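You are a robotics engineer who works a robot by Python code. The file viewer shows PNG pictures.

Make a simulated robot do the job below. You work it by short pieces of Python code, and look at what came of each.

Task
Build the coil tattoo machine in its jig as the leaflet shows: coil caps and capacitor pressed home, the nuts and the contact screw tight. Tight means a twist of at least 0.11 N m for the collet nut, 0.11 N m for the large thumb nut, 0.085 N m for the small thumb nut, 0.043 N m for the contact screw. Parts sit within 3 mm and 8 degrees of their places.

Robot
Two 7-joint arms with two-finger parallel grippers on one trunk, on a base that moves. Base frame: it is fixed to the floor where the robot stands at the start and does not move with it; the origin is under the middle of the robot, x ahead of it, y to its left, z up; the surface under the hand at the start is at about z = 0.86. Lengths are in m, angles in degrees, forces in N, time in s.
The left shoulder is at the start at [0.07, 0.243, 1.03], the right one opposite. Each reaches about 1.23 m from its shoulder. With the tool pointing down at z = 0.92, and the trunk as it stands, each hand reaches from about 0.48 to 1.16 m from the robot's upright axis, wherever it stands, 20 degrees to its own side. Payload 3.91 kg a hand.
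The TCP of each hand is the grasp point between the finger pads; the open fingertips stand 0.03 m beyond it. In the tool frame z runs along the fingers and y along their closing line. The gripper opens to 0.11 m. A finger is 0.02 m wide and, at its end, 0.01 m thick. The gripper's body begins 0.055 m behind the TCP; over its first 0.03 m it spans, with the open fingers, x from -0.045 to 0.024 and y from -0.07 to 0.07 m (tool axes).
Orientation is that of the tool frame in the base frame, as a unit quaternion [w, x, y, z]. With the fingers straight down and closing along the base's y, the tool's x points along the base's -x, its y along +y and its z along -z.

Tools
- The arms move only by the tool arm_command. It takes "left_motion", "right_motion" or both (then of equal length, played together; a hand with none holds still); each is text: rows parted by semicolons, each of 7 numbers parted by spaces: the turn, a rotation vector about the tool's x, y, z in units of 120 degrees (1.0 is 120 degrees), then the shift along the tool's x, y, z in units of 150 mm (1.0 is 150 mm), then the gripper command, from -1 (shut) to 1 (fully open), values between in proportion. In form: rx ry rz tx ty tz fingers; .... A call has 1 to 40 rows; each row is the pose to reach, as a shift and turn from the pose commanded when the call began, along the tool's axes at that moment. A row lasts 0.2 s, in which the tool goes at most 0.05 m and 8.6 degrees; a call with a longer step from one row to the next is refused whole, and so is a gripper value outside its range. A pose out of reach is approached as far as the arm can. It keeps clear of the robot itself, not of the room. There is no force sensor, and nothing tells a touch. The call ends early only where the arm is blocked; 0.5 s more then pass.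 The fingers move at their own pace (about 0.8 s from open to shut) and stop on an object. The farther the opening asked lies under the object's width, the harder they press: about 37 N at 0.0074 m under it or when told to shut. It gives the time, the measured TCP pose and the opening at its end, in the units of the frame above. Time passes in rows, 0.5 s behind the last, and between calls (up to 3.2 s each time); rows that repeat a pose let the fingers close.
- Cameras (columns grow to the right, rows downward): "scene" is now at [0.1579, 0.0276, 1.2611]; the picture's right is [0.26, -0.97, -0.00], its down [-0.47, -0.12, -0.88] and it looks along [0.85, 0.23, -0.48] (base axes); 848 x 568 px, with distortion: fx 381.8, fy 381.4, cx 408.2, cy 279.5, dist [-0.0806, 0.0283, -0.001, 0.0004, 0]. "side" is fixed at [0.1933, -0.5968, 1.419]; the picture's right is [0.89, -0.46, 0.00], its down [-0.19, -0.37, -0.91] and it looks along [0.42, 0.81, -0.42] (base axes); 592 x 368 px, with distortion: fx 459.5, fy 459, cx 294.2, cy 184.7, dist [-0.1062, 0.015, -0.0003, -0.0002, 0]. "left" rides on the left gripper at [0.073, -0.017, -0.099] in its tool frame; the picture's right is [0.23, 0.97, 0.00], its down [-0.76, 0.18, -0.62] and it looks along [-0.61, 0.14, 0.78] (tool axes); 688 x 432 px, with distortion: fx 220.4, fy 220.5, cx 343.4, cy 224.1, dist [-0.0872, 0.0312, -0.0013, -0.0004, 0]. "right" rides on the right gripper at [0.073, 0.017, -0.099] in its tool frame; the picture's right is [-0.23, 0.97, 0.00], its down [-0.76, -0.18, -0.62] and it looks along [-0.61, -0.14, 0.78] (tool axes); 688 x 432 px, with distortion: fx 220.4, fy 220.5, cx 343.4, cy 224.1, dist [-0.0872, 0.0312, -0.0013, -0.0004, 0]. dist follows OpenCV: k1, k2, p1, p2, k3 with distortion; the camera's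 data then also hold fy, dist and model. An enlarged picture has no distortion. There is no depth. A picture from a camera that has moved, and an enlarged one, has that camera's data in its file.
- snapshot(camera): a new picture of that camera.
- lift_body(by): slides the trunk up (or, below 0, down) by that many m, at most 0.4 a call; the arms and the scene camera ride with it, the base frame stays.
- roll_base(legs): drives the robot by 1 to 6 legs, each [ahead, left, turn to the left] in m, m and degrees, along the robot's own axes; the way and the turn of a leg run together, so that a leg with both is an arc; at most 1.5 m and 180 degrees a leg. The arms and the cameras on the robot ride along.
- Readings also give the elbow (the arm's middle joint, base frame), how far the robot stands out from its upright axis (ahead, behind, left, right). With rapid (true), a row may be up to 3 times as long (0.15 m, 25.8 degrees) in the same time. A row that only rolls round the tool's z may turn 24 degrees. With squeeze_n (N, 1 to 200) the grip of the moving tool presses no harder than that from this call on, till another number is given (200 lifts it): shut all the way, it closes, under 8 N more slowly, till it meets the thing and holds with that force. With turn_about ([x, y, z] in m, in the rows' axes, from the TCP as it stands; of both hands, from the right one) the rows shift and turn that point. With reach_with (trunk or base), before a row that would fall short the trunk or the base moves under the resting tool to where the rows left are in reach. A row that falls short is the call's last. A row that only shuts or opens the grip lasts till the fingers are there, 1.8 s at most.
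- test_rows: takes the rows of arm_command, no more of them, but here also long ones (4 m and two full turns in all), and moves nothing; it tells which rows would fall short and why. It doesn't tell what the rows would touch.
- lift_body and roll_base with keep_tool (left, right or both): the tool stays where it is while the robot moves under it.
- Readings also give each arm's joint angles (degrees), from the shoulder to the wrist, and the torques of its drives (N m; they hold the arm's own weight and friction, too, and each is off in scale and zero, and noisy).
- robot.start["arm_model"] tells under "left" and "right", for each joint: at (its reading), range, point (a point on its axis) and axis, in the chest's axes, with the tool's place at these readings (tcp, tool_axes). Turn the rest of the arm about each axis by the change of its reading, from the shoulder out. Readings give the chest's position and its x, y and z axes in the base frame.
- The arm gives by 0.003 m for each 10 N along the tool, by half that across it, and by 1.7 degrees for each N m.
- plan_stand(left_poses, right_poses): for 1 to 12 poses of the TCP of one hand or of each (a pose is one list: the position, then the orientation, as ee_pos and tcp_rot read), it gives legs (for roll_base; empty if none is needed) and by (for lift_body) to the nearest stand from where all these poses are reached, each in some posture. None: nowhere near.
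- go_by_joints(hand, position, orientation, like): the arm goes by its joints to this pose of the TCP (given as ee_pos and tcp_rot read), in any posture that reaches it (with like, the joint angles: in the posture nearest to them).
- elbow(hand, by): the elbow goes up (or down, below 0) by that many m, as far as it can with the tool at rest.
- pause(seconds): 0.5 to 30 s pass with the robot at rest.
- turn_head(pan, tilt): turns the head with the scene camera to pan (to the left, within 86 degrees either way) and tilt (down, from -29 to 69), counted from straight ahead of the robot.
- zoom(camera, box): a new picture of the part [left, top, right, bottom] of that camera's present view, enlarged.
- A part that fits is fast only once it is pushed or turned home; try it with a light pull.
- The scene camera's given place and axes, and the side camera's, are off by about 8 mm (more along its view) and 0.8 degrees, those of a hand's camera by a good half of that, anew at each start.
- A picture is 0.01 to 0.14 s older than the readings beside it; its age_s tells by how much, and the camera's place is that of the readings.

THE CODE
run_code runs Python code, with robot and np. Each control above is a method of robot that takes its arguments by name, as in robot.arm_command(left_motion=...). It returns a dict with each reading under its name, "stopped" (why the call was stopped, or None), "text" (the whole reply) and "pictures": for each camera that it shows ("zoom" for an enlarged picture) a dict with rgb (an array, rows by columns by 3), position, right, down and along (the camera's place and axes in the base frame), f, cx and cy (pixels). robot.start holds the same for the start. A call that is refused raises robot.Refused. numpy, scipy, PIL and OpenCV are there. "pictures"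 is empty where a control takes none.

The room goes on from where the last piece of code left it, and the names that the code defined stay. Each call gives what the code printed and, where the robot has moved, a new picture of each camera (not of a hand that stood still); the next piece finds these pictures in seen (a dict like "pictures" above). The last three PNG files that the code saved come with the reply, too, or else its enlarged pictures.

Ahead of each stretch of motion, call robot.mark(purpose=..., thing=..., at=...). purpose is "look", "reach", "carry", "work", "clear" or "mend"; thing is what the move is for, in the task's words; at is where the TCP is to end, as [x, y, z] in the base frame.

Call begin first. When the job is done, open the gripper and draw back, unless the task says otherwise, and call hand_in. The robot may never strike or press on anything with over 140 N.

Request:
begin()

```text
The code runs in /workdir/runs/start0.
time_s: 0.0
left_ee_pos: [0.6771, 0.4311, 1.1485]
left_tcp_rot: [-0.001, 0.001, 1.0, 0.001]
left_grip_width: 0.11
left_joint angles: [108.1, 64.3, -77.5, 103.9, 105.5, -115.4, 44.0]
left_joint torques: [28.06, -9.26, 16.06, -1.34, -0.01, -0.17, 0.21]
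left_elbow: [0.3229, 0.7126, 1.1215]
right_ee_pos: [0.6167, -0.1745, 1.1497]
right_tcp_rot: [0.0, 0.0, 1.0, -0.001]
right_grip_width: 0.1099
right_joint angles: [100.6, 45.0, -65.3, 114.6, -68.4, 115.2, -103.9]
right_joint torques: [37.11, -2.12, 17.9, -6.82, 0.19, 0.14, 0.33]
right_elbow: [0.4665, -0.6015, 1.1187]
trunk travel left (down, up): [-0.475, 0.465]
robot x, y, heading: [-0.0005, 0.0004, 0.1]
stands out: [0.745, 0.27, 0.804, 0.691]
chest position: [0.0084, 0.0019, 1.029]
chest axes: [[1.0, 0.0, -0.0086], [0.0, 1.0, -0.0014], [0.0086, 0.0014, 1.0]]
head pan, tilt: [14.9, 28.4]
at 0 s; pictures: scene, right, left, side
```

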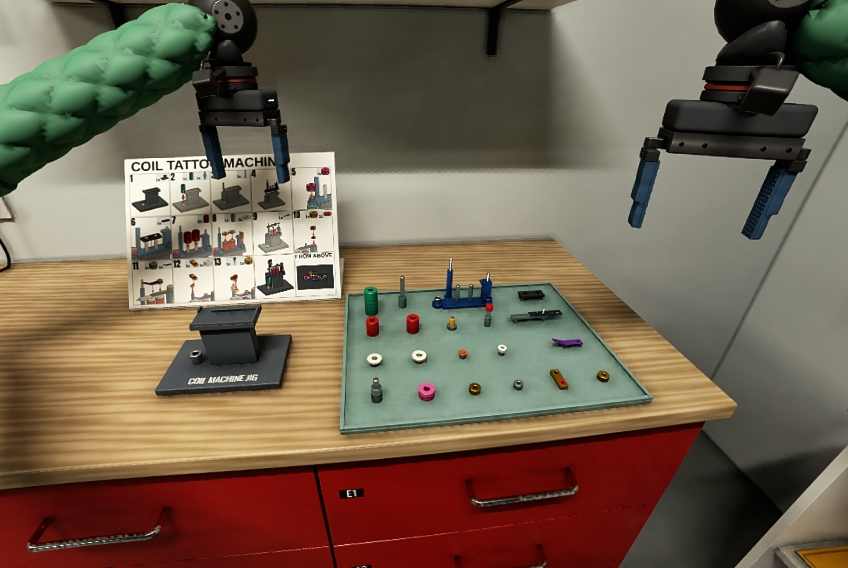

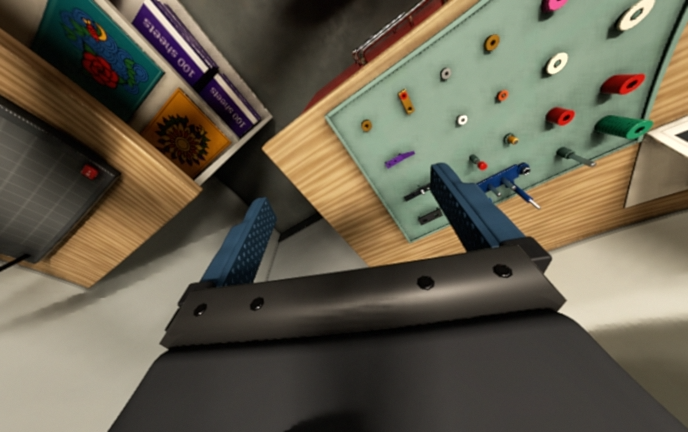

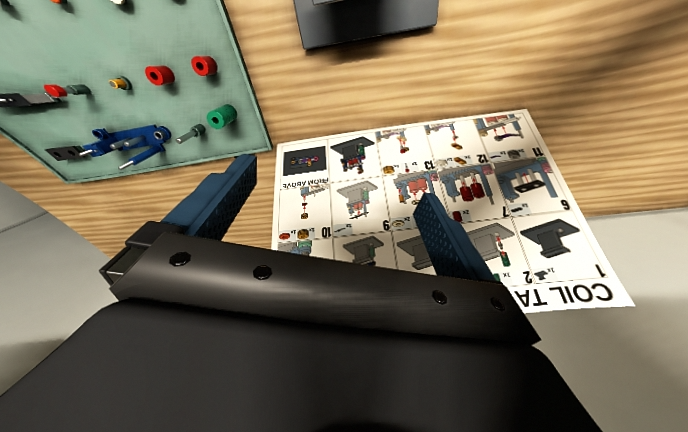

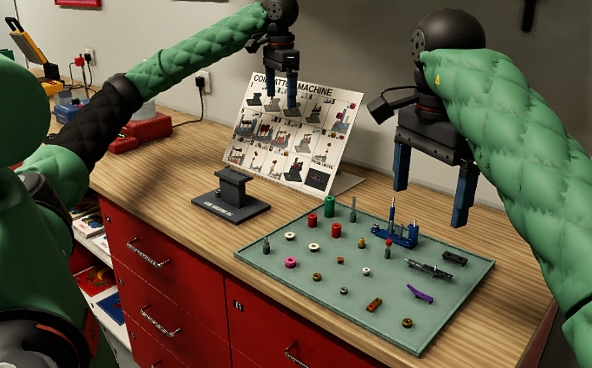

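```python
import numpy as np, cv2
from PIL import Image
print(robot.start.keys())
print(robot.start['arm_model'])
def Z(cam, box, name=None):
    r = robot.zoom(camera=cam, box=box)
    p = r['pictures']['zoom']
    print({k:(v.shape if k=='rgb' else v) for k,v in p.items()})
    if name: Image.fromarray(p['rgb']).save(name)
    return p
p=Z('scene',[120,145,350,315],'z1.png')
p=Z('scene',[330,245,660,440],'z2.png')
p=Z('scene',[145,290,305,405],'z3.png')
```

```text
dict_keys(['stopped', 'text', 'time_s', 'left_ee_pos', 'left_tcp_rot', 'left_grip_width', 'left_joint angles', 'left_joint torques', 'left_elbow', 'right_ee_pos', 'right_tcp_rot', 'right_grip_width', 'right_joint angles', 'right_joint torques', 'right_elbow', 'trunk travel left (down, up)', 'robot x, y, heading', 'stands out', 'chest position', 'chest axes', 'head pan, tilt', 'pictures', 'arm_model'])
{'left': {'at': [108.11, 64.34, -77.49, 103.91, 105.46, -115.37, 43.97], 'range': [[-66.0, 170.0], [-23.0, 147.0], [-147.0, 147.0], [2.0, 144.0], [-164.0, 164.0], [-115.0, 115.0], [-172.0, 172.0]], 'point': [[0.0611, 0.1544, 0.0015], [0.0611, 0.241, 0.0016], [0.1277, 0.3872, 0.0242], [0.3114, 0.7127, 0.095], [0.4359, 0.6411, 0.1743], [0.6544, 0.428, 0.3229], [0.6553, 0.4281, 0.2679]], 'axis': [[0.0, -1.0, -0.0014], [-0.3191, -0.0014, 0.9477], [-0.4104, -0.9012, -0.1395], [0.4965, -0.0926, -0.8631], [-0.6437, 0.6277, -0.4377], [-0.6936, -0.7203, -0.0129], [-0.0163, -0.0022, 0.9999]], 'slides': [False, False, False, False, False, False, False], 'tcp': [0.6575, 0.4284, 0.1329], 'tool_axes': [[-0.9999, -0.0008, -0.0163], [-0.0008, 1.0, 0.0022], [0.0163, 0.0022, -0.9999]]}, 'right': {'at': [100.64, 45.02, -65.27, 114.63, -68.43, 115.18, -103.91], 'range': [[-66.0, 170.0], [-23.0, 147.0], [-147.0, 147.0], [2.0, 144.0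], [-164.0, 164.0], [-115.0, 115.0], [-172.0, 172.0]], 'point': [[0.0611, -0.1573, 0.001], [0.0611, -0.244, 0.0009], [0.1736, -0.3588, 0.0229], [0.4566, -0.6028, 0.0941], [0.5221, -0.4766, 0.1757], [0.5936, -0.1786, 0.3218], [0.5945, -0.1785, 0.2668]], 'axis': [[0.0, -1.0, -0.0014], [0.1932, 0.0014, -0.9812], [0.6935, -0.7076, 0.1355], [-0.4658, -0.2969, 0.8336], [0.2105, 0.8778, 0.4304], [-0.9705, 0.2405, -0.0156], [0.0165, 0.0015, -0.9999]], 'slides': [False, False, False, False, False, False, False], 'tcp': [0.5967, -0.1783, 0.1318], 'tool_axes': [[-0.9999, 0.0, -0.0165], [0.0, 1.0, 0.0015], [0.0165, 0.0015, -0.9999]]}}
{'position': array([0.1579, 0.0276, 1.2611]), 'right': array([ 2.567e-01, -9.665e-01, -8.000e-04]), 'down': array([-0.4666, -0.1232, -0.8759]), 'along': array([ 0.8464,  0.2253, -0.4825]), 'f': 1226.8, 'cx': 1002.6, 'cy': 451.8, 'age_s': 0.043, 'rgb': (572, 848, 3)}
{'position': array([0.1579, 0.0276, 1.2611]), 'right': array([ 2.567e-01, -9.665e-01, -8.000e-04]), 'down': array([-0.4666, -0.1232, -0.8759]), 'along': array([ 0.8464,  0.2253, -0.4825]), 'f': 945.9, 'cx': 197.3, 'cy': 121.7, 'age_s': 0.043, 'rgb': (572, 848, 3)}
{'position': array([0.1579, 0.0276, 1.2611]), 'right': array([ 2.567e-01, -9.665e-01, -8.000e-04]), 'down': array([-0.4666, -0.1232, -0.8759]), 'along': array([ 0.8464,  0.2253, -0.4825]), 'f': 1808.2, 'cx': 1320.0, 'cy': -50.1, 'age_s': 0.043, 'rgb': (572, 848, 3)}
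at 0 s; pictures: z1.png, z2.png, z3.png
```

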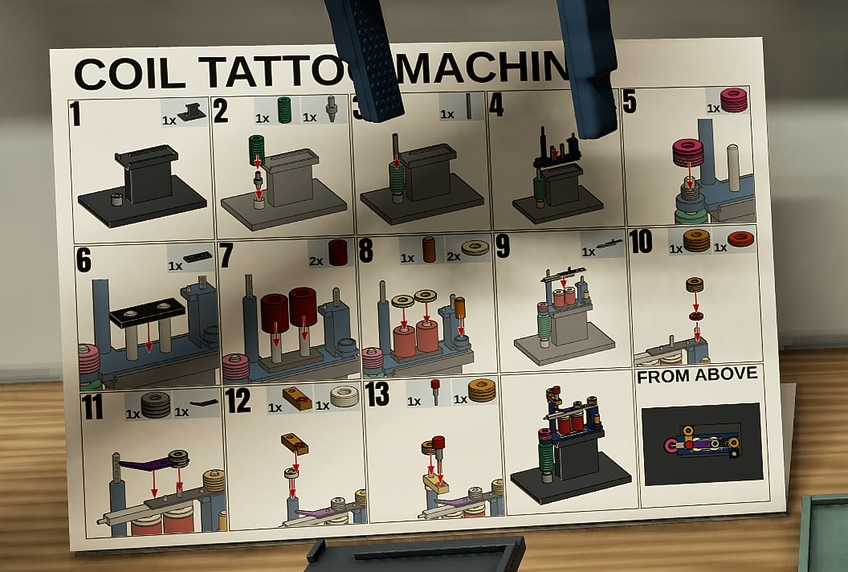

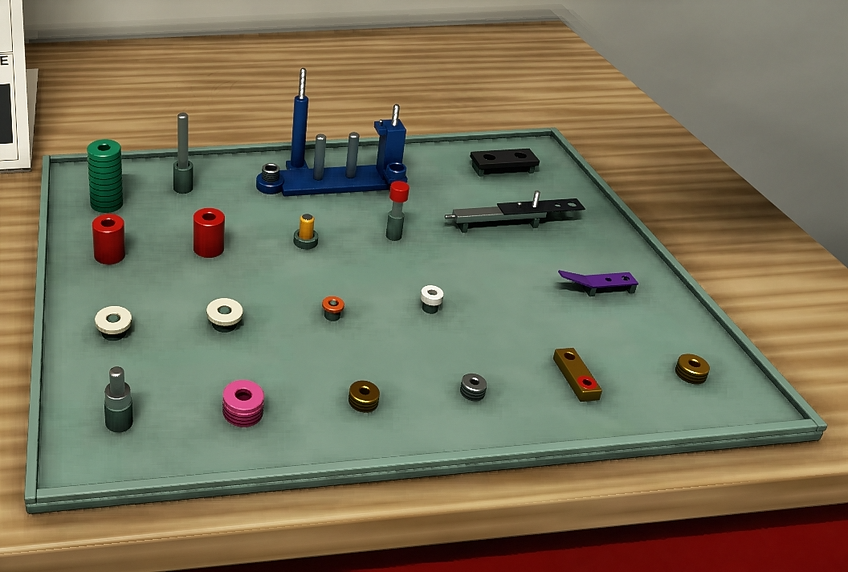

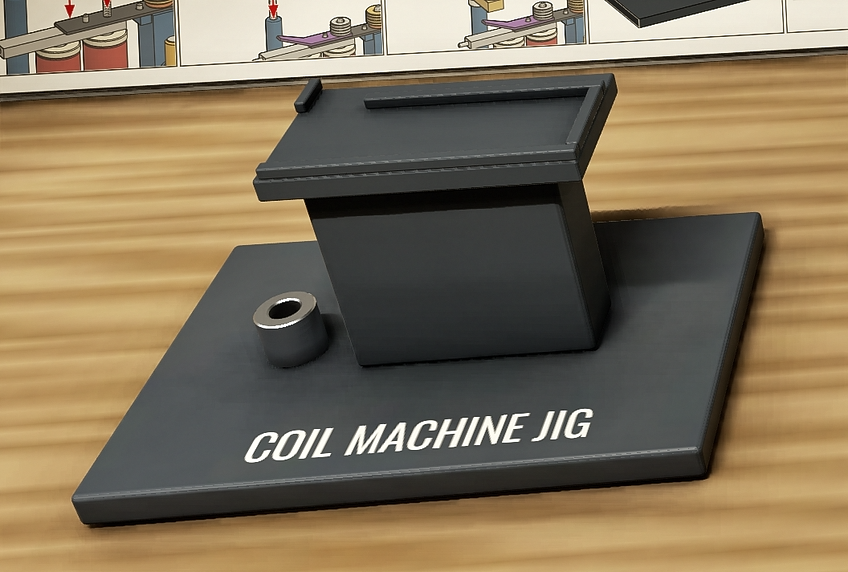

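```python
p=Z('scene',[125,170,215,230],'z1.png')
p=Z('scene',[205,165,295,225],'z2.png')
p=Z('scene',[255,165,345,225],'z3.png')
```

```text
{'position': array([0.1579, 0.0276, 1.2611]), 'right': array([ 2.567e-01, -9.665e-01, -8.000e-04]), 'down': array([-0.4666, -0.1232, -0.8759]), 'along': array([ 0.8464,  0.2253, -0.4825]), 'f': 3289.3, 'cx': 2548.5, 'cy': 994.9, 'age_s': 0.043, 'rgb': (572, 848, 3)}
{'position': array([0.1579, 0.0276, 1.2611]), 'right': array([ 2.567e-01, -9.665e-01, -8.000e-04]), 'down': array([-0.4666, -0.1232, -0.8759]), 'along': array([ 0.8464,  0.2253, -0.4825]), 'f': 3415.7, 'cx': 1869.2, 'cy': 1058.3, 'age_s': 0.043, 'rgb': (572, 848, 3)}
{'position': array([0.1579, 0.0276, 1.2611]), 'right': array([ 2.567e-01, -9.665e-01, -8.000e-04]), 'down': array([-0.4666, -0.1232, -0.8759]), 'along': array([ 0.8464,  0.2253, -0.4825]), 'f': 3490.9, 'cx': 1427.8, 'cy': 1069.6, 'age_s': 0.043, 'rgb': (572, 848, 3)}
at 0 s; pictures: z1.png, z2.png, z3.png
```

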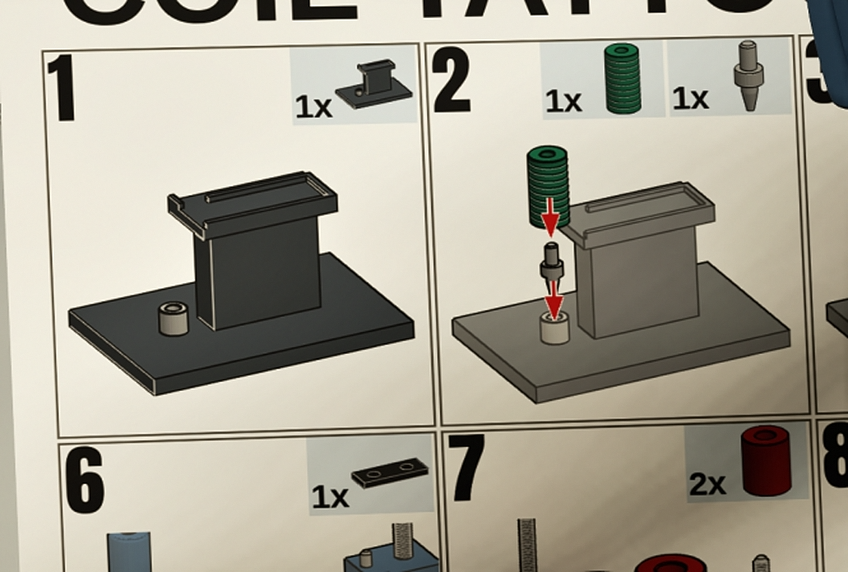

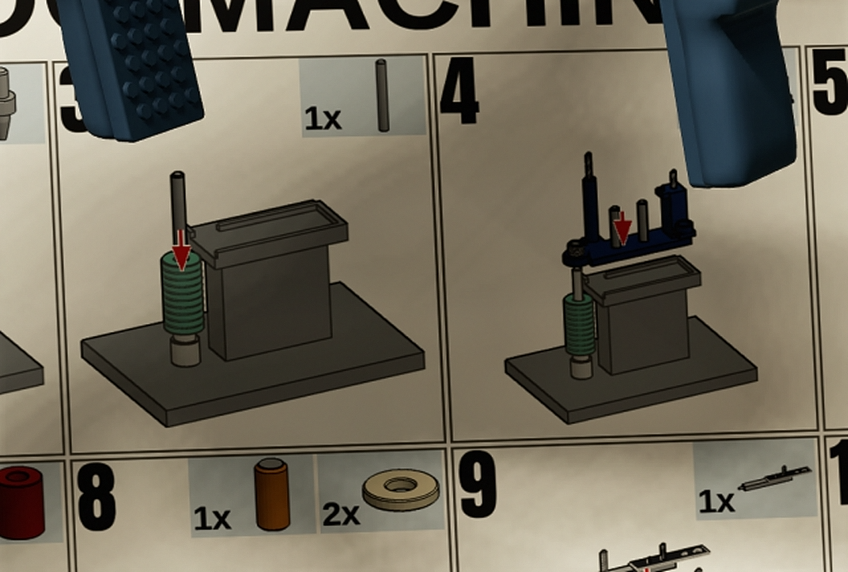

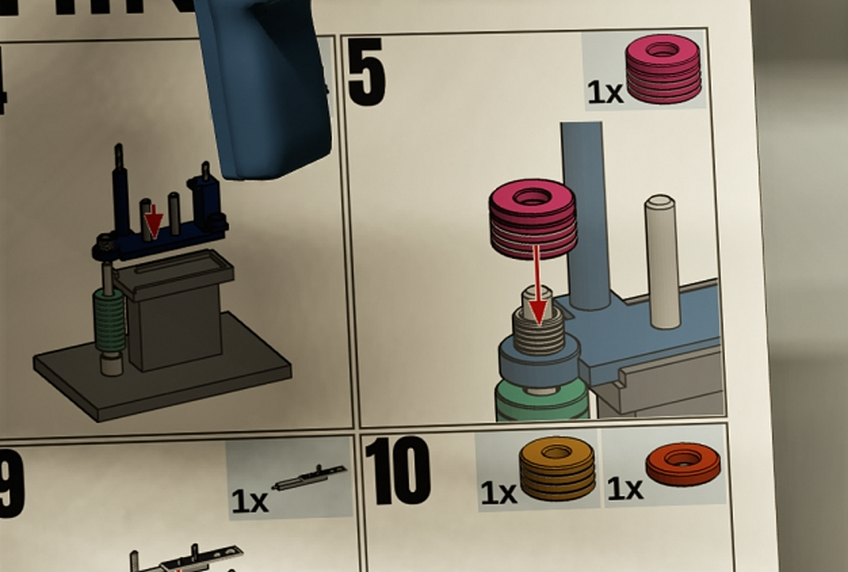

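```python
p=Z('scene',[125,210,215,265],'z1.png')
p=Z('scene',[195,208,275,262],'z2.png')
p=Z('scene',[255,205,340,260],'z3.png')
```

```text
{'position': array([0.1579, 0.0276, 1.2611]), 'right': array([ 2.567e-01, -9.665e-01, -8.000e-04]), 'down': array([-0.4666, -0.1232, -0.8759]), 'along': array([ 0.8464,  0.2253, -0.4825]), 'f': 3307.2, 'cx': 2556.2, 'cy': 662.5, 'age_s': 0.043, 'rgb': (572, 848, 3)}
{'position': array([0.1579, 0.0276, 1.2611]), 'right': array([ 2.567e-01, -9.665e-01, -8.000e-04]), 'down': array([-0.4666, -0.1232, -0.8759]), 'along': array([ 0.8464,  0.2253, -0.4825]), 'f': 3840.3, 'cx': 2201.7, 'cy': 743.3, 'age_s': 0.043, 'rgb': (572, 848, 3)}
{'position': array([0.1579, 0.0276, 1.2611]), 'right': array([ 2.567e-01, -9.665e-01, -8.000e-04]), 'down': array([-0.4666, -0.1232, -0.8759]), 'along': array([ 0.8464,  0.2253, -0.4825]), 'f': 3711.3, 'cx': 1512.8, 'cy': 748.6, 'age_s': 0.043, 'rgb': (572, 848, 3)}
at 0 s; pictures: z1.png, z2.png, z3.png
```

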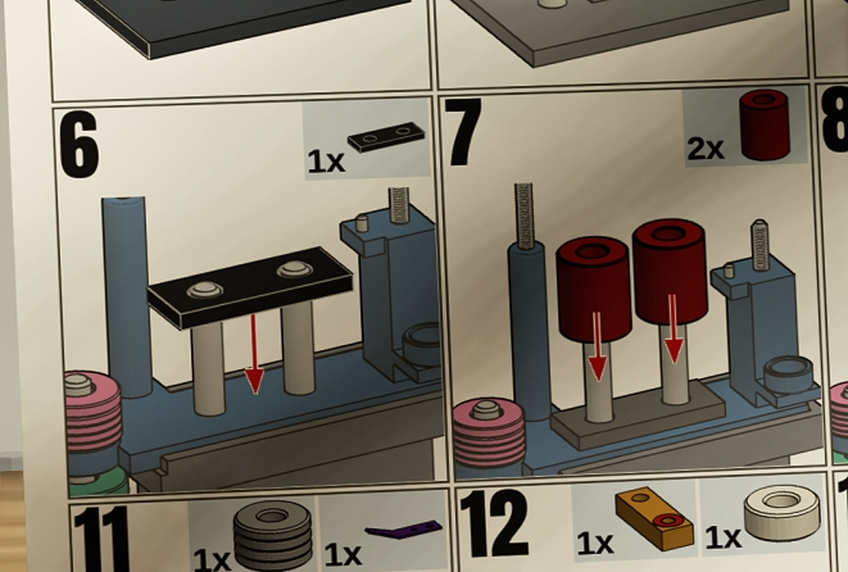

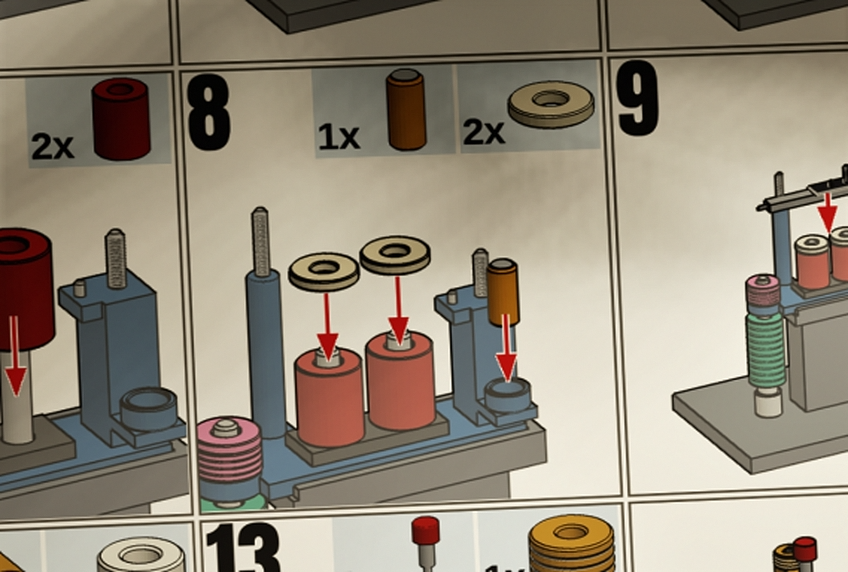

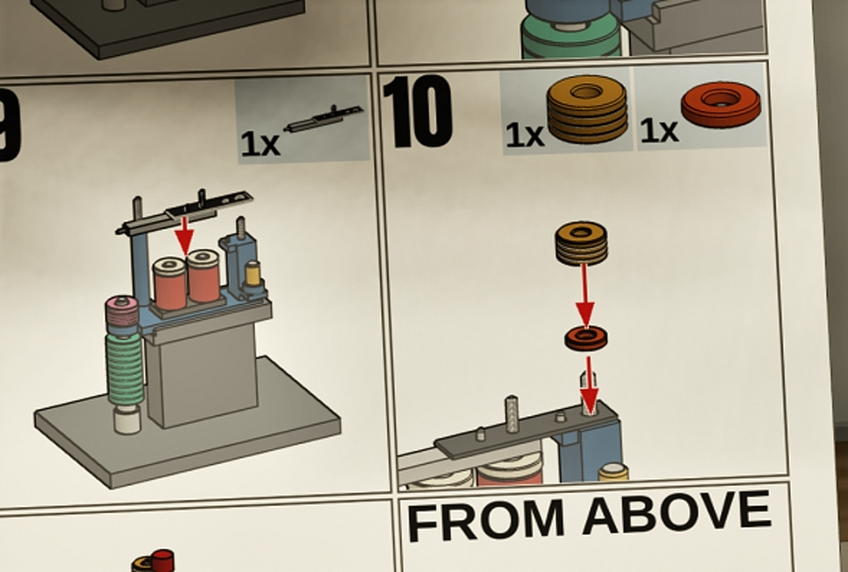

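```python
p=Z('scene',[125,253,215,310],'z1.png')
p=Z('scene',[190,250,270,305],'z2.png')
p=Z('scene',[252,248,340,303],'z3.png')
```

```text
{'position': array([0.1579, 0.0276, 1.2611]), 'right': array([ 2.567e-01, -9.665e-01, -8.000e-04]), 'down': array([-0.4666, -0.1232, -0.8759]), 'along': array([ 0.8464,  0.2253, -0.4825]), 'f': 3316.2, 'cx': 2560.8, 'cy': 265.7, 'age_s': 0.043, 'rgb': (572, 848, 3)}
{'position': array([0.1579, 0.0276, 1.2611]), 'right': array([ 2.567e-01, -9.665e-01, -8.000e-04]), 'down': array([-0.4666, -0.1232, -0.8759]), 'along': array([ 0.8464,  0.2253, -0.4825]), 'f': 3844.4, 'cx': 2255.0, 'cy': 305.0, 'age_s': 0.043, 'rgb': (572, 848, 3)}
{'position': array([0.1579, 0.0276, 1.2611]), 'right': array([ 2.567e-01, -9.665e-01, -8.000e-04]), 'down': array([-0.4666, -0.1232, -0.8759]), 'along': array([ 0.8464,  0.2253, -0.4825]), 'f': 3597.7, 'cx': 1492.5, 'cy': 323.4, 'age_s': 0.043, 'rgb': (572, 848, 3)}
at 0 s; pictures: z1.png, z2.png, z3.png
```

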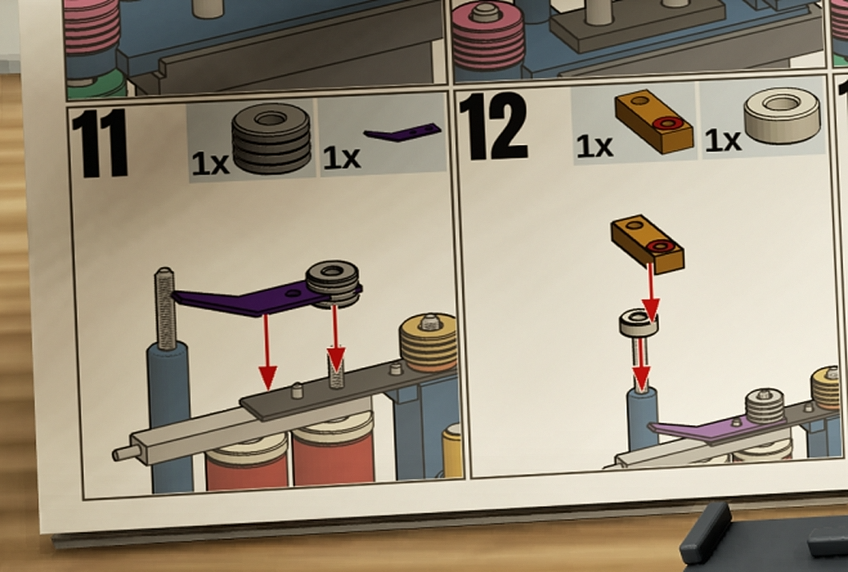

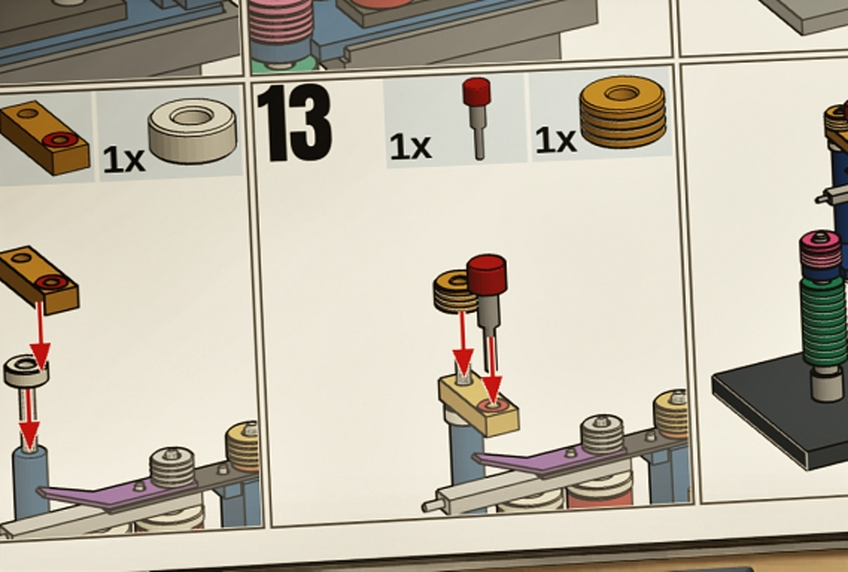

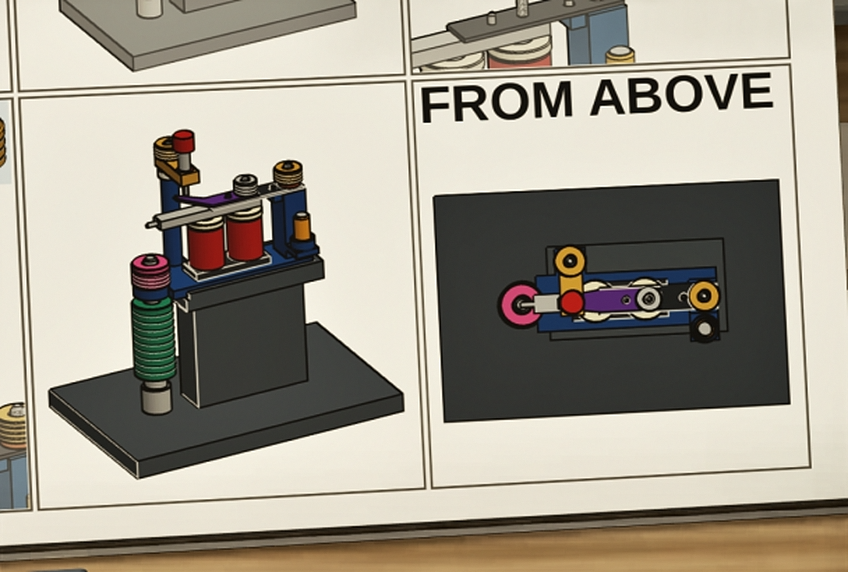

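```python
p=Z('scene',[352,275,432,340],'z1.png')
p=Z('scene',[420,252,510,335],'z2.png')
p=Z('scene',[500,280,595,355],'z3.png')
```

```text
{'position': array([0.1579, 0.0276, 1.2611]), 'right': array([ 2.567e-01, -9.665e-01, -8.000e-04]), 'down': array([-0.4666, -0.1232, -0.8759]), 'along': array([ 0.8464,  0.2253, -0.4825]), 'f': 3338.7, 'cx': 566.0, 'cy': 39.5, 'age_s': 0.043, 'rgb': (572, 848, 3)}
{'position': array([0.1579, 0.0276, 1.2611]), 'right': array([ 2.567e-01, -9.665e-01, -8.000e-04]), 'down': array([-0.4666, -0.1232, -0.8759]), 'along': array([ 0.8464,  0.2253, -0.4825]), 'f': 2611.4, 'cx': 32.9, 'cy': 188.9, 'age_s': 0.043, 'rgb': (572, 848, 3)}
{'position': array([0.1579, 0.0276, 1.2611]), 'right': array([ 2.567e-01, -9.665e-01, -8.000e-04]), 'down': array([-0.4666, -0.1232, -0.8759]), 'along': array([ 0.8464,  0.2253, -0.4825]), 'f': 2844.1, 'cx': -630.2, 'cy': -4.0, 'age_s': 0.043, 'rgb': (572, 848, 3)}
at 0 s; pictures: z1.png, z2.png, z3.png
```

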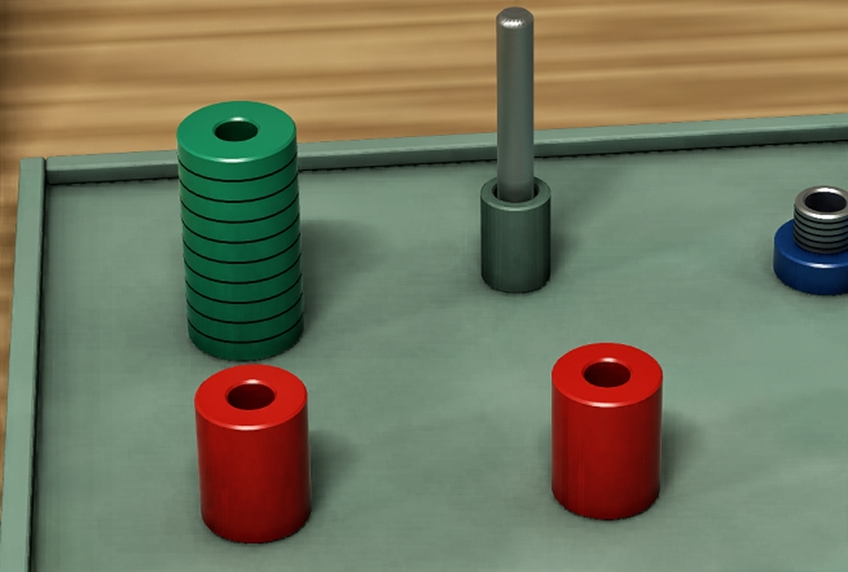

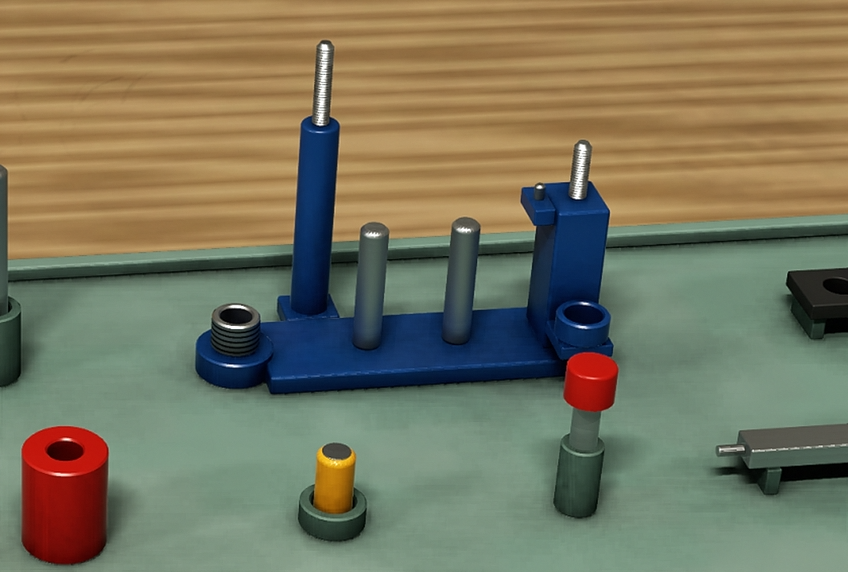

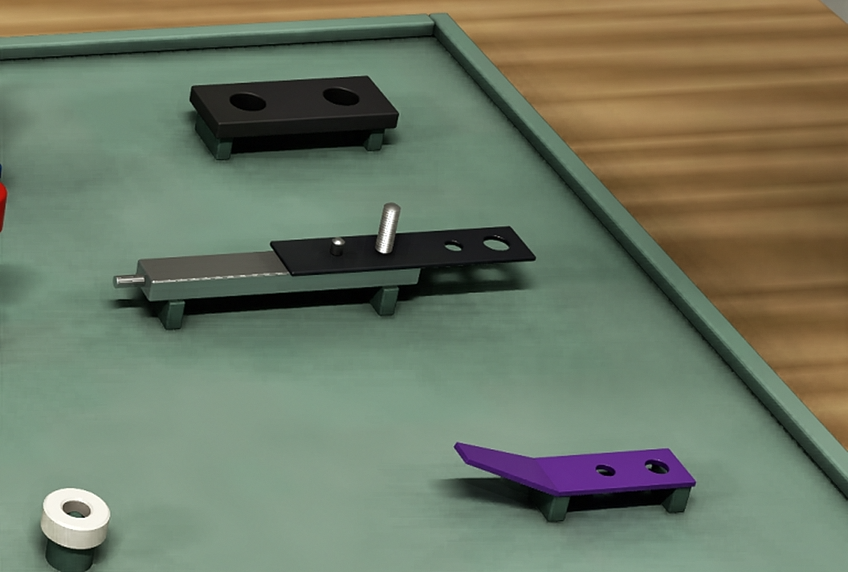

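```python
p=Z('scene',[355,345,445,410],'z1.png')
p=Z('scene',[445,338,535,402],'z2.png')
p=Z('scene',[535,332,625,398],'z3.png')
```

```text
{'position': array([0.1579, 0.0276, 1.2611]), 'right': array([ 2.567e-01, -9.665e-01, -8.000e-04]), 'down': array([-0.4666, -0.1232, -0.8759]), 'along': array([ 0.8464,  0.2253, -0.4825]), 'f': 3285.1, 'cx': 495.8, 'cy': -565.8, 'age_s': 0.043, 'rgb': (572, 848, 3)}
{'position': array([0.1579, 0.0276, 1.2611]), 'right': array([ 2.567e-01, -9.665e-01, -8.000e-04]), 'down': array([-0.4666, -0.1232, -0.8759]), 'along': array([ 0.8464,  0.2253, -0.4825]), 'f': 3302.8, 'cx': -293.1, 'cy': -508.1, 'age_s': 0.043, 'rgb': (572, 848, 3)}
{'position': array([0.1579, 0.0276, 1.2611]), 'right': array([ 2.567e-01, -9.665e-01, -8.000e-04]), 'down': array([-0.4666, -0.1232, -0.8759]), 'along': array([ 0.8464,  0.2253, -0.4825]), 'f': 3146.4, 'cx': -1025.2, 'cy': -437.9, 'age_s': 0.043, 'rgb': (572, 848, 3)}
at 0 s; pictures: z1.png, z2.png, z3.png
```

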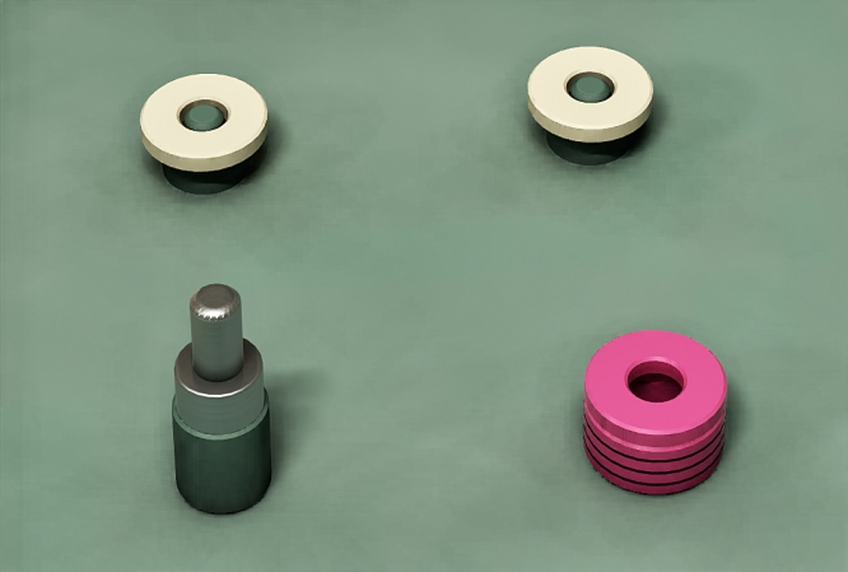

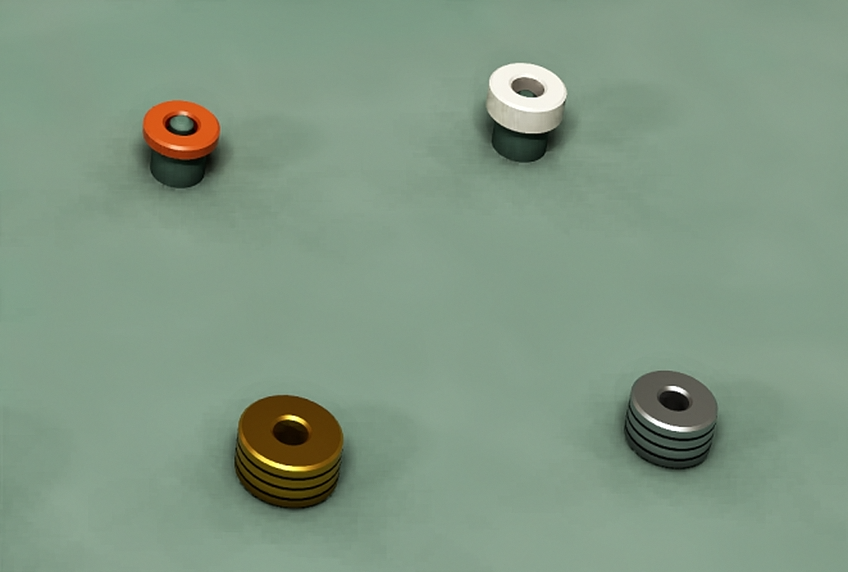

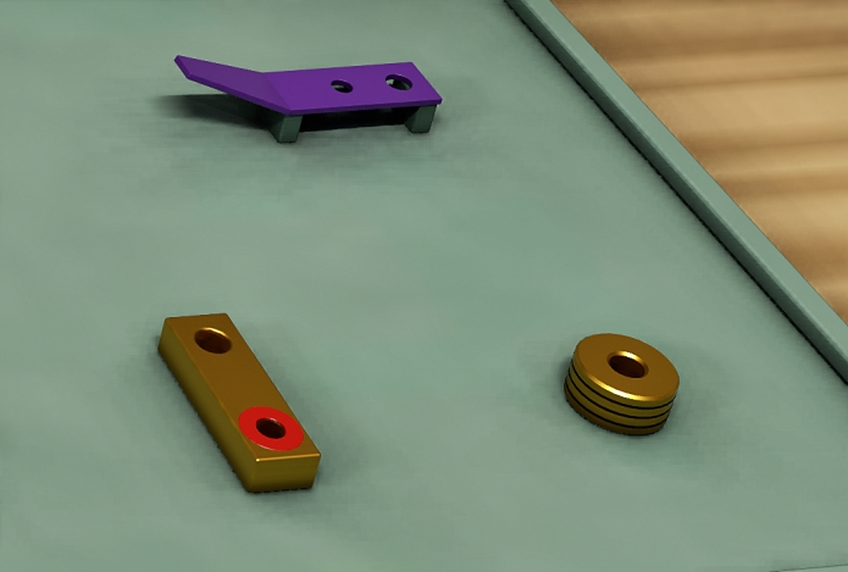

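```python
p=Z('side',[225,185,500,365],'z1.png')
p=Z('side',[180,160,280,230],'z2.png')
p=Z('side',[360,190,480,290],'z3.png')
```

```text
{'position': array([ 0.1933, -0.5968,  1.419 ]), 'right': array([ 0.8887, -0.4584,  0.    ]), 'down': array([-0.1915, -0.3712, -0.9086]), 'along': array([ 0.4165,  0.8075, -0.4176]), 'f': 914.1, 'cx': 153.1, 'cy': -0.6, 'age_s': 0.029, 'rgb': (373, 592, 3)}
{'position': array([ 0.1933, -0.5968,  1.419 ]), 'right': array([ 0.8887, -0.4584,  0.    ]), 'down': array([-0.1915, -0.3712, -0.9086]), 'along': array([ 0.4165,  0.8075, -0.4176]), 'f': 2430.3, 'cx': 637.8, 'cy': 131.4, 'age_s': 0.029, 'rgb': (373, 592, 3)}
{'position': array([ 0.1933, -0.5968,  1.419 ]), 'right': array([ 0.8887, -0.4584,  0.    ]), 'down': array([-0.1915, -0.3712, -0.9086]), 'along': array([ 0.4165,  0.8075, -0.4176]), 'f': 1670.4, 'cx': -169.9, 'cy': -19.4, 'age_s': 0.029, 'rgb': (373, 592, 3)}
at 0 s; pictures: z1.png, z2.png, z3.png
```

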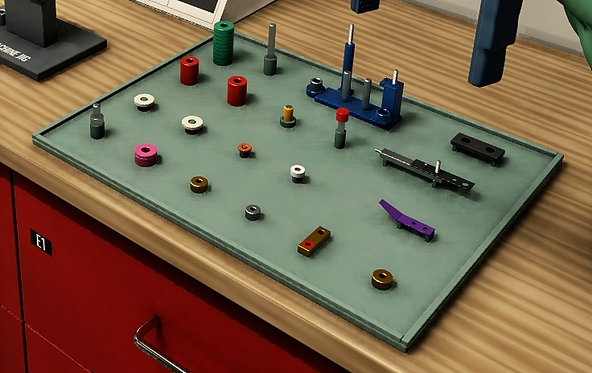

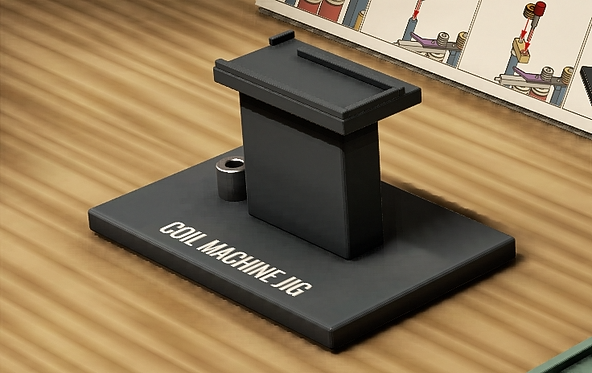

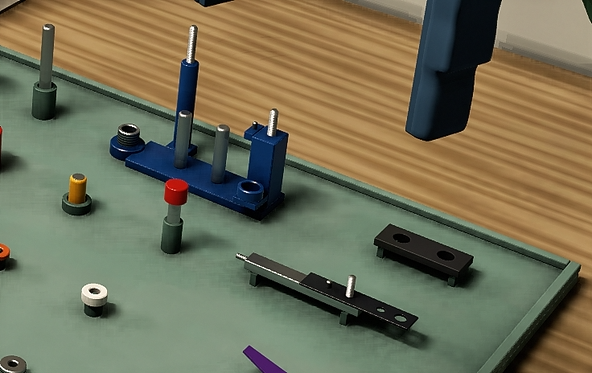

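```python
from scipy.spatial.transform import Rotation as Rot
from scipy.optimize import least_squares
from scipy.ndimage import map_coordinates, gaussian_filter
np.set_printoptions(precision=4, suppress=True, linewidth=160)
for c,p in robot.start['pictures'].items():
    print(c,{k:(v.shape if k=='rgb' else v) for k,v in p.items()})
print(robot.start['left_ee_pos'],type(robot.start['left_ee_pos']))
def Z(cam, box, name=None):
    r = robot.zoom(camera=cam, box=[float(b) for b in box])
    p = r['pictures']['zoom']; p['cam']=cam
    if name: Image.fromarray(p['rgb']).save(name)
    return p
r=robot.zoom(camera='left', box=[0,0,280,190]); print(r['text']); print(r.keys())
p=Z('left',[0,20,280,190],'z1.png')
p=Z('right',[330,0,688,240],'z2.png')
p=Z('left',[150,100,550,330],'z3.png')
```

```text
scene {'position': array([0.1579, 0.0276, 1.2611]), 'right': array([ 0.2567, -0.9665, -0.0008]), 'down': array([-0.4666, -0.1232, -0.8759]), 'along': array([ 0.8464,  0.2253, -0.4825]), 'f': 381.8, 'cx': 408.2, 'cy': 279.5, 'fy': 381.4, 'dist': array([-0.0806,  0.0283, -0.001 ,  0.0004,  0.    ]), 'model': 'radial', 'age_s': 0.043, 'rgb': (568, 848, 3)}
right {'position': array([ 0.543 , -0.1582,  1.2482]), 'right': array([ 0.227 ,  0.9738, -0.0031]), 'down': array([ 0.7627, -0.1759,  0.6223]), 'along': array([ 0.6056, -0.1437, -0.7828]), 'f': 220.4, 'cx': 343.4, 'cy': 224.1, 'fy': 220.5, 'dist': array([-0.0872,  0.0312, -0.0013, -0.0004,  0.    ]), 'model': 'radial', 'age_s': 0.03, 'rgb': (432, 688, 3)}
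left {'position': array([0.6042, 0.415 , 1.2458]), 'right': array([-0.2277,  0.9738,  0.001 ]), 'down': array([0.7625, 0.1777, 0.6221]), 'along': array([ 0.6056,  0.1423, -0.783 ]), 'f': 220.4, 'cx': 343.4, 'cy': 224.1, 'fy': 220.5, 'dist': array([-0.0872,  0.0312, -0.0013, -0.0004,  0.    ]), 'model': 'radial', 'age_s': 0.026, 'rgb': (432, 688, 3)}
side {'position': array([ 0.1933, -0.5968,  1.419 ]), 'right': array([ 0.8887, -0.4584,  0.    ]), 'down': array([-0.1915, -0.3712, -0.9086]), 'along': array([ 0.4165,  0.8075, -0.4176]), 'f': 459.5, 'cx': 294.2, 'cy': 184.7, 'fy': 459.0, 'dist': array([-0.1062,  0.015 , -0.0003, -0.0002,  0.    ]), 'model': 'radial', 'age_s': 0.029, 'rgb': (368, 592, 3)}
[0.6771, 0.4311, 1.1485] <class 'list'>
2.13 times; it has an f, cx and cy of its own
dict_keys(['stopped', 'text', '2.13 times; it has an f, cx and cy of its own', 'pictures'])
at 0 s; pictures: z1.png, z2.png, z3.png
```

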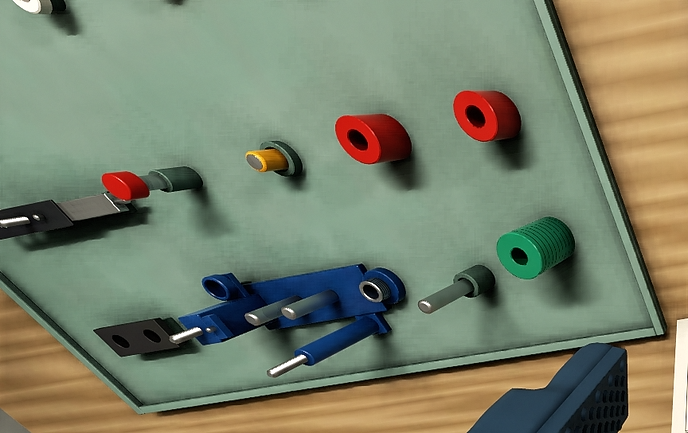

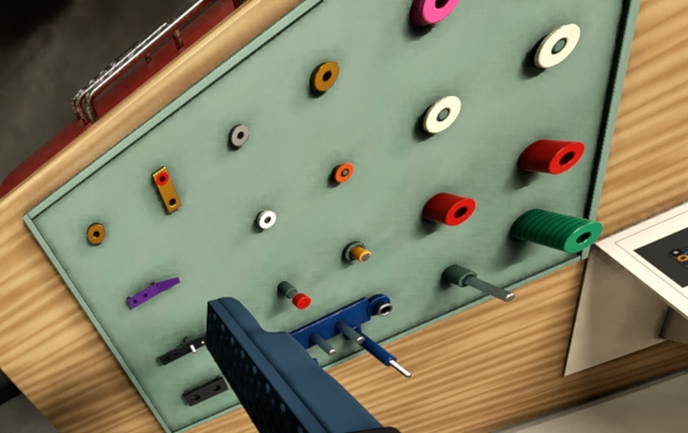

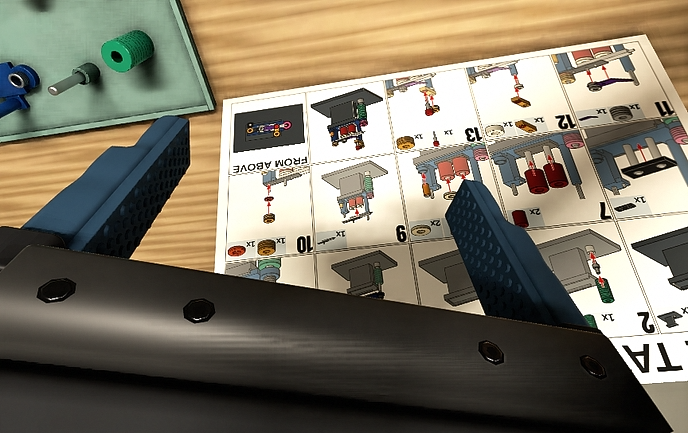

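```python
lib = r'''
import numpy as np, cv2
from PIL import Image, ImageDraw
from scipy.spatial.transform import Rotation as Rot
from scipy.optimize import least_squares
from scipy.ndimage import map_coordinates, gaussian_filter
A=lambda *a: np.array(a[0] if len(a)==1 else a,float)
def camR0(p):
    M=np.column_stack([p['right'],p['down'],p['along']]); U,_,Vt=np.linalg.svd(M); return U@Vt
def cpose(p,corr=None):
    c=(CORR if corr is None else corr)[p['cam']]; R=p['R0'] if 'R0' in p else camR0(p)
    return R@Rot.from_rotvec(c[:3]).as_matrix(), A(p['position'])+R@c[3:6]
def proj(p,X,corr=None):
    R,t=cpose(p,corr); Y=(np.atleast_2d(X)-t)@R; x=Y[:,0]/Y[:,2]; y=Y[:,1]/Y[:,2]
    if 'dist' in p:
        k1,k2,p1,p2,k3=p['dist']; r2=x*x+y*y; g=1+k1*r2+k2*r2*r2
        x,y=x*g+2*p1*x*y+p2*(r2+2*x*x), y*g+p1*(r2+2*y*y)+2*p2*x*y
    uv=np.column_stack([p['f']*x+p['cx'],p.get('fy',p['f'])*y+p['cy']])
    return uv[0] if np.ndim(X)==1 else uv
def ndir(p,uv):
    uv=np.atleast_2d(A(uv))
    if 'dist' in p:
        K=A([[p['f'],0,p['cx']],[0,p.get('fy',p['f']),p['cy']],[0,0,1]])
        n=cv2.undistortPointsIter(uv.reshape(-1,1,2),K,A(p['dist']),None,None,(3,50,1e-9)).reshape(-1,2)
    else: n=(uv-[p['cx'],p['cy']])/p['f']
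    return np.column_stack([n,np.ones(len(n))])
def ray(p,uv,corr=None):
    R,t=cpose(p,corr); d=ndir(p,uv)@R.T; d/=np.linalg.norm(d,axis=1,keepdims=True)
    return t,(d[0] if np.ndim(uv)==1 else d)
def onz(p,uv,z):
    t,d=ray(p,uv); s=(z-t[2])/d[...,2]; return t+d*s[...,None]
def onplane(p,uv,P0,n):
    t,d=ray(p,uv); s=((A(P0)-t)@A(n))/(d@A(n)); return t+d*np.asarray(s)[...,None]
def tri(obs):
    M=np.zeros((3,3)); b=np.zeros(3); L=[]
    for p,uv in obs:
        t,d=ray(p,A(uv)); Pm=np.eye(3)-np.outer(d,d); M+=Pm; b+=Pm@t; L.append((Pm,t))
    X=np.linalg.solve(M,b); return X,[round(float(np.linalg.norm(Pm@(X-t)))*1000,2) for Pm,t in L]
def snap(cam):
    r=robot.snapshot(camera=cam); p=r['pictures'][cam]; p['cam']=cam; RAW[cam]=p; return p
def Z(cam,box,name=None):
    r=robot.zoom(camera=cam,box=[float(b) for b in box]); p=r['pictures']['zoom']; p['cam']=cam; p['R0']=camR0(p)
    if name: Image.fromarray(p['rgb']).save(name)
    return p
def look(cam,X,mag=6,name=None):
    p=RAW[cam]; H,W=p['rgb'].shape[:2]; uv=proj(p,A(X))
    R,t=cpose(p); Y=(A(X)-t)@R; r2=(Y[0]**2+Y[1]**2)/Y[2]**2
    k1,k2=p['dist'][:2]; s=(1+2*k1*r2+3*k2*r2*r2)
    w=W/mag/1.1*s; h=H/mag/1.1*s
    x0=min(max(uv[0]-w/2,0),W-w); y0=min(max(uv[1]-h/2,0),H-h)
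    return Z(cam,[x0,y0,x0+w,y0+h],name)
def basis(n):
    n=A(n)/np.linalg.norm(n); e1=A(1,0,0)-n*n[0]; e1/=np.linalg.norm(e1); return e1,np.cross(n,e1),n
def circ(c,r,a0=0,a1=360,N=90,n=(0,0,1)):
    e1,e2,_=basis(n); a=np.radians(np.linspace(a0,a1,N)); return A(c)+r*(np.outer(np.cos(a),e1)+np.outer(np.sin(a),e2))
def draw(p,curves=(),pts=(),crop=None,scale=1,gamma=1.0,grid=0):
    im=p['rgb']
    if gamma!=1: im=(255*(im/255.)**gamma).astype(np.uint8)
    x0=y0=0
    if crop is not None:
        x0,y0,x1,y1=[int(round(v)) for v in crop]; im=np.array(Image.fromarray(im).crop((x0,y0,x1,y1)))
    im=cv2.resize(im,None,fx=scale,fy=scale,interpolation=cv2.INTER_CUBIC) if scale!=1 else im.copy()
    T=lambda uv:(np.atleast_2d(uv)-[x0,y0]+.5)*scale-.5
    cols=[(255,255,0),(0,255,255),(255,0,255),(0,255,0),(255,128,0),(255,255,255)]
    for i,c in enumerate(curves):
        c=np.atleast_2d(c); uv=T(proj(p,c) if c.shape[1]==3 else c)
        cv2.polylines(im,[np.round(uv*16).astype(np.int32)],False,cols[i%6],1,cv2.LINE_AA,4)
    for i,c in enumerate(pts):
        c=np.atleast_2d(c); uv=T(proj(p,c) if c.shape[1]==3 else c)
        for u in uv: cv2.circle(im,tuple(int(v) for v in np.round(u*16)),20,cols[(i+2)%6],-1,cv2.LINE_AA,4)
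    if grid:
        H,W=im.shape[:2]
        for gx in range((x0//grid+1)*grid,int(x0+W/scale),grid):
            u=int(round(T([gx,0])[0,0])); cv2.line(im,(u,0),(u,8),(255,255,0),1); cv2.putText(im,str(gx),(u-12,20),0,.35,(255,255,0),1)
        for gy in range((y0//grid+1)*grid,int(y0+H/scale),grid):
            v=int(round(T([0,gy])[0,1])); cv2.line(im,(0,v),(8,v),(255,255,0),1); cv2.putText(im,str(gy),(10,v+4),0,.35,(255,255,0),1)
    return im
def around(p,X,half,out=280,**k):
    uv=proj(p,A(X)); R,t=cpose(p); h=half*p['f']/((A(X)-t)@R[:,2]); h=int(round(h))
    u,v=int(round(uv[0])),int(round(uv[1]))
    return cv2.resize(draw(p,crop=(u-h,v-h,u+h,v+h),scale=out/(2*h),**k),(out,out))
def sheet(ims,name,cols=4,labels=None):
    h=max(i.shape[0] for i in ims); w=max(i.shape[1] for i in ims); cols=min(cols,len(ims)); rows=(len(ims)+cols-1)//cols
    S=np.zeros((rows*h,cols*w,3),np.uint8)
    for k,i in enumerate(ims):
        i=i.copy()
        if labels: cv2.putText(i,str(labels[k]),(3,i.shape[0]-5),0,.45,(255,255,255),1)
        S[k//cols*h:k//cols*h+i.shape[0],k%cols*w:k%cols*w+i.shape[1]]=i
    Image.fromarray(S).save(name)
'''
open('lib1.py','w').write(lib); exec(lib)
CORR={c:np.zeros(6) for c in ['scene','side','left','right']}
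RAW={}
for c,p in robot.start['pictures'].items():
    p['cam']=c; RAW[c]=p
RAW0=dict(RAW)
rough={'tip':((376,379),(266,238)),'pink':((427,389),(291,260)),'brass1':((475,387),(317,276)),'grey':((518,383),(343,290)),'brass2':((603,374),(407,322)),
'cap1':((374,358),(290,235)),'cap2':((419,355),(314,245)),'washer':((463,353),(340,259)),'spacer':((502,348),(366,270)),'coil1':((372,319),(313,216)),'coil2':((412,316),(336,226)),
'capac':((452,318),(361,239)),'cscrew':((489,305),(389,241)),'grip':((370,289),(330,198)),'tube':((402,277),(354,198)),'socket':((195,353),(218,191)),'collet':((438,297),(376,223))}
P={}
for k,(a,b) in rough.items():
    P[k],e=tri([(RAW['scene'],a),(RAW['side'],b)]); print(k,P[k],e)
```

```text
tip [0.5165 0.1676 0.9077] [7.58, 7.58]
pink [0.5422 0.1033 0.8822] [8.34, 8.34]
brass1 [0.5676 0.0395 0.876 ] [7.32, 7.32]
grey [ 0.5907 -0.0197  0.8748] [6.54, 6.54]
brass2 [ 0.6425 -0.1446  0.8722] [6.19, 6.19]
cap1 [0.588  0.1969 0.8791] [8.07, 8.07]
cap2 [0.6124 0.1317 0.8809] [9.21, 9.21]
washer [0.6379 0.0664 0.8767] [8.26, 8.26]
spacer [0.662  0.0072 0.8789] [7.57, 7.57]
coil1 [0.665  0.2271 0.8942] [7.41, 7.41]
coil2 [0.689  0.1627 0.8946] [6.37, 6.37]
capac [0.7116 0.0967 0.8884] [7.55, 7.55]
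cscrew [0.7399 0.037  0.9075] [7.66, 7.66]
grip [0.7265 0.2521 0.9158] [7.97, 7.97]
tube [0.7614 0.201  0.93  ] [8.28, 8.28]
socket [0.5088 0.46   0.894 ] [8.65, 8.65]
collet [0.7793 0.1349 0.8885] [10.31, 10.31]
at 0 s; pictures: none, as the robot has not moved
```

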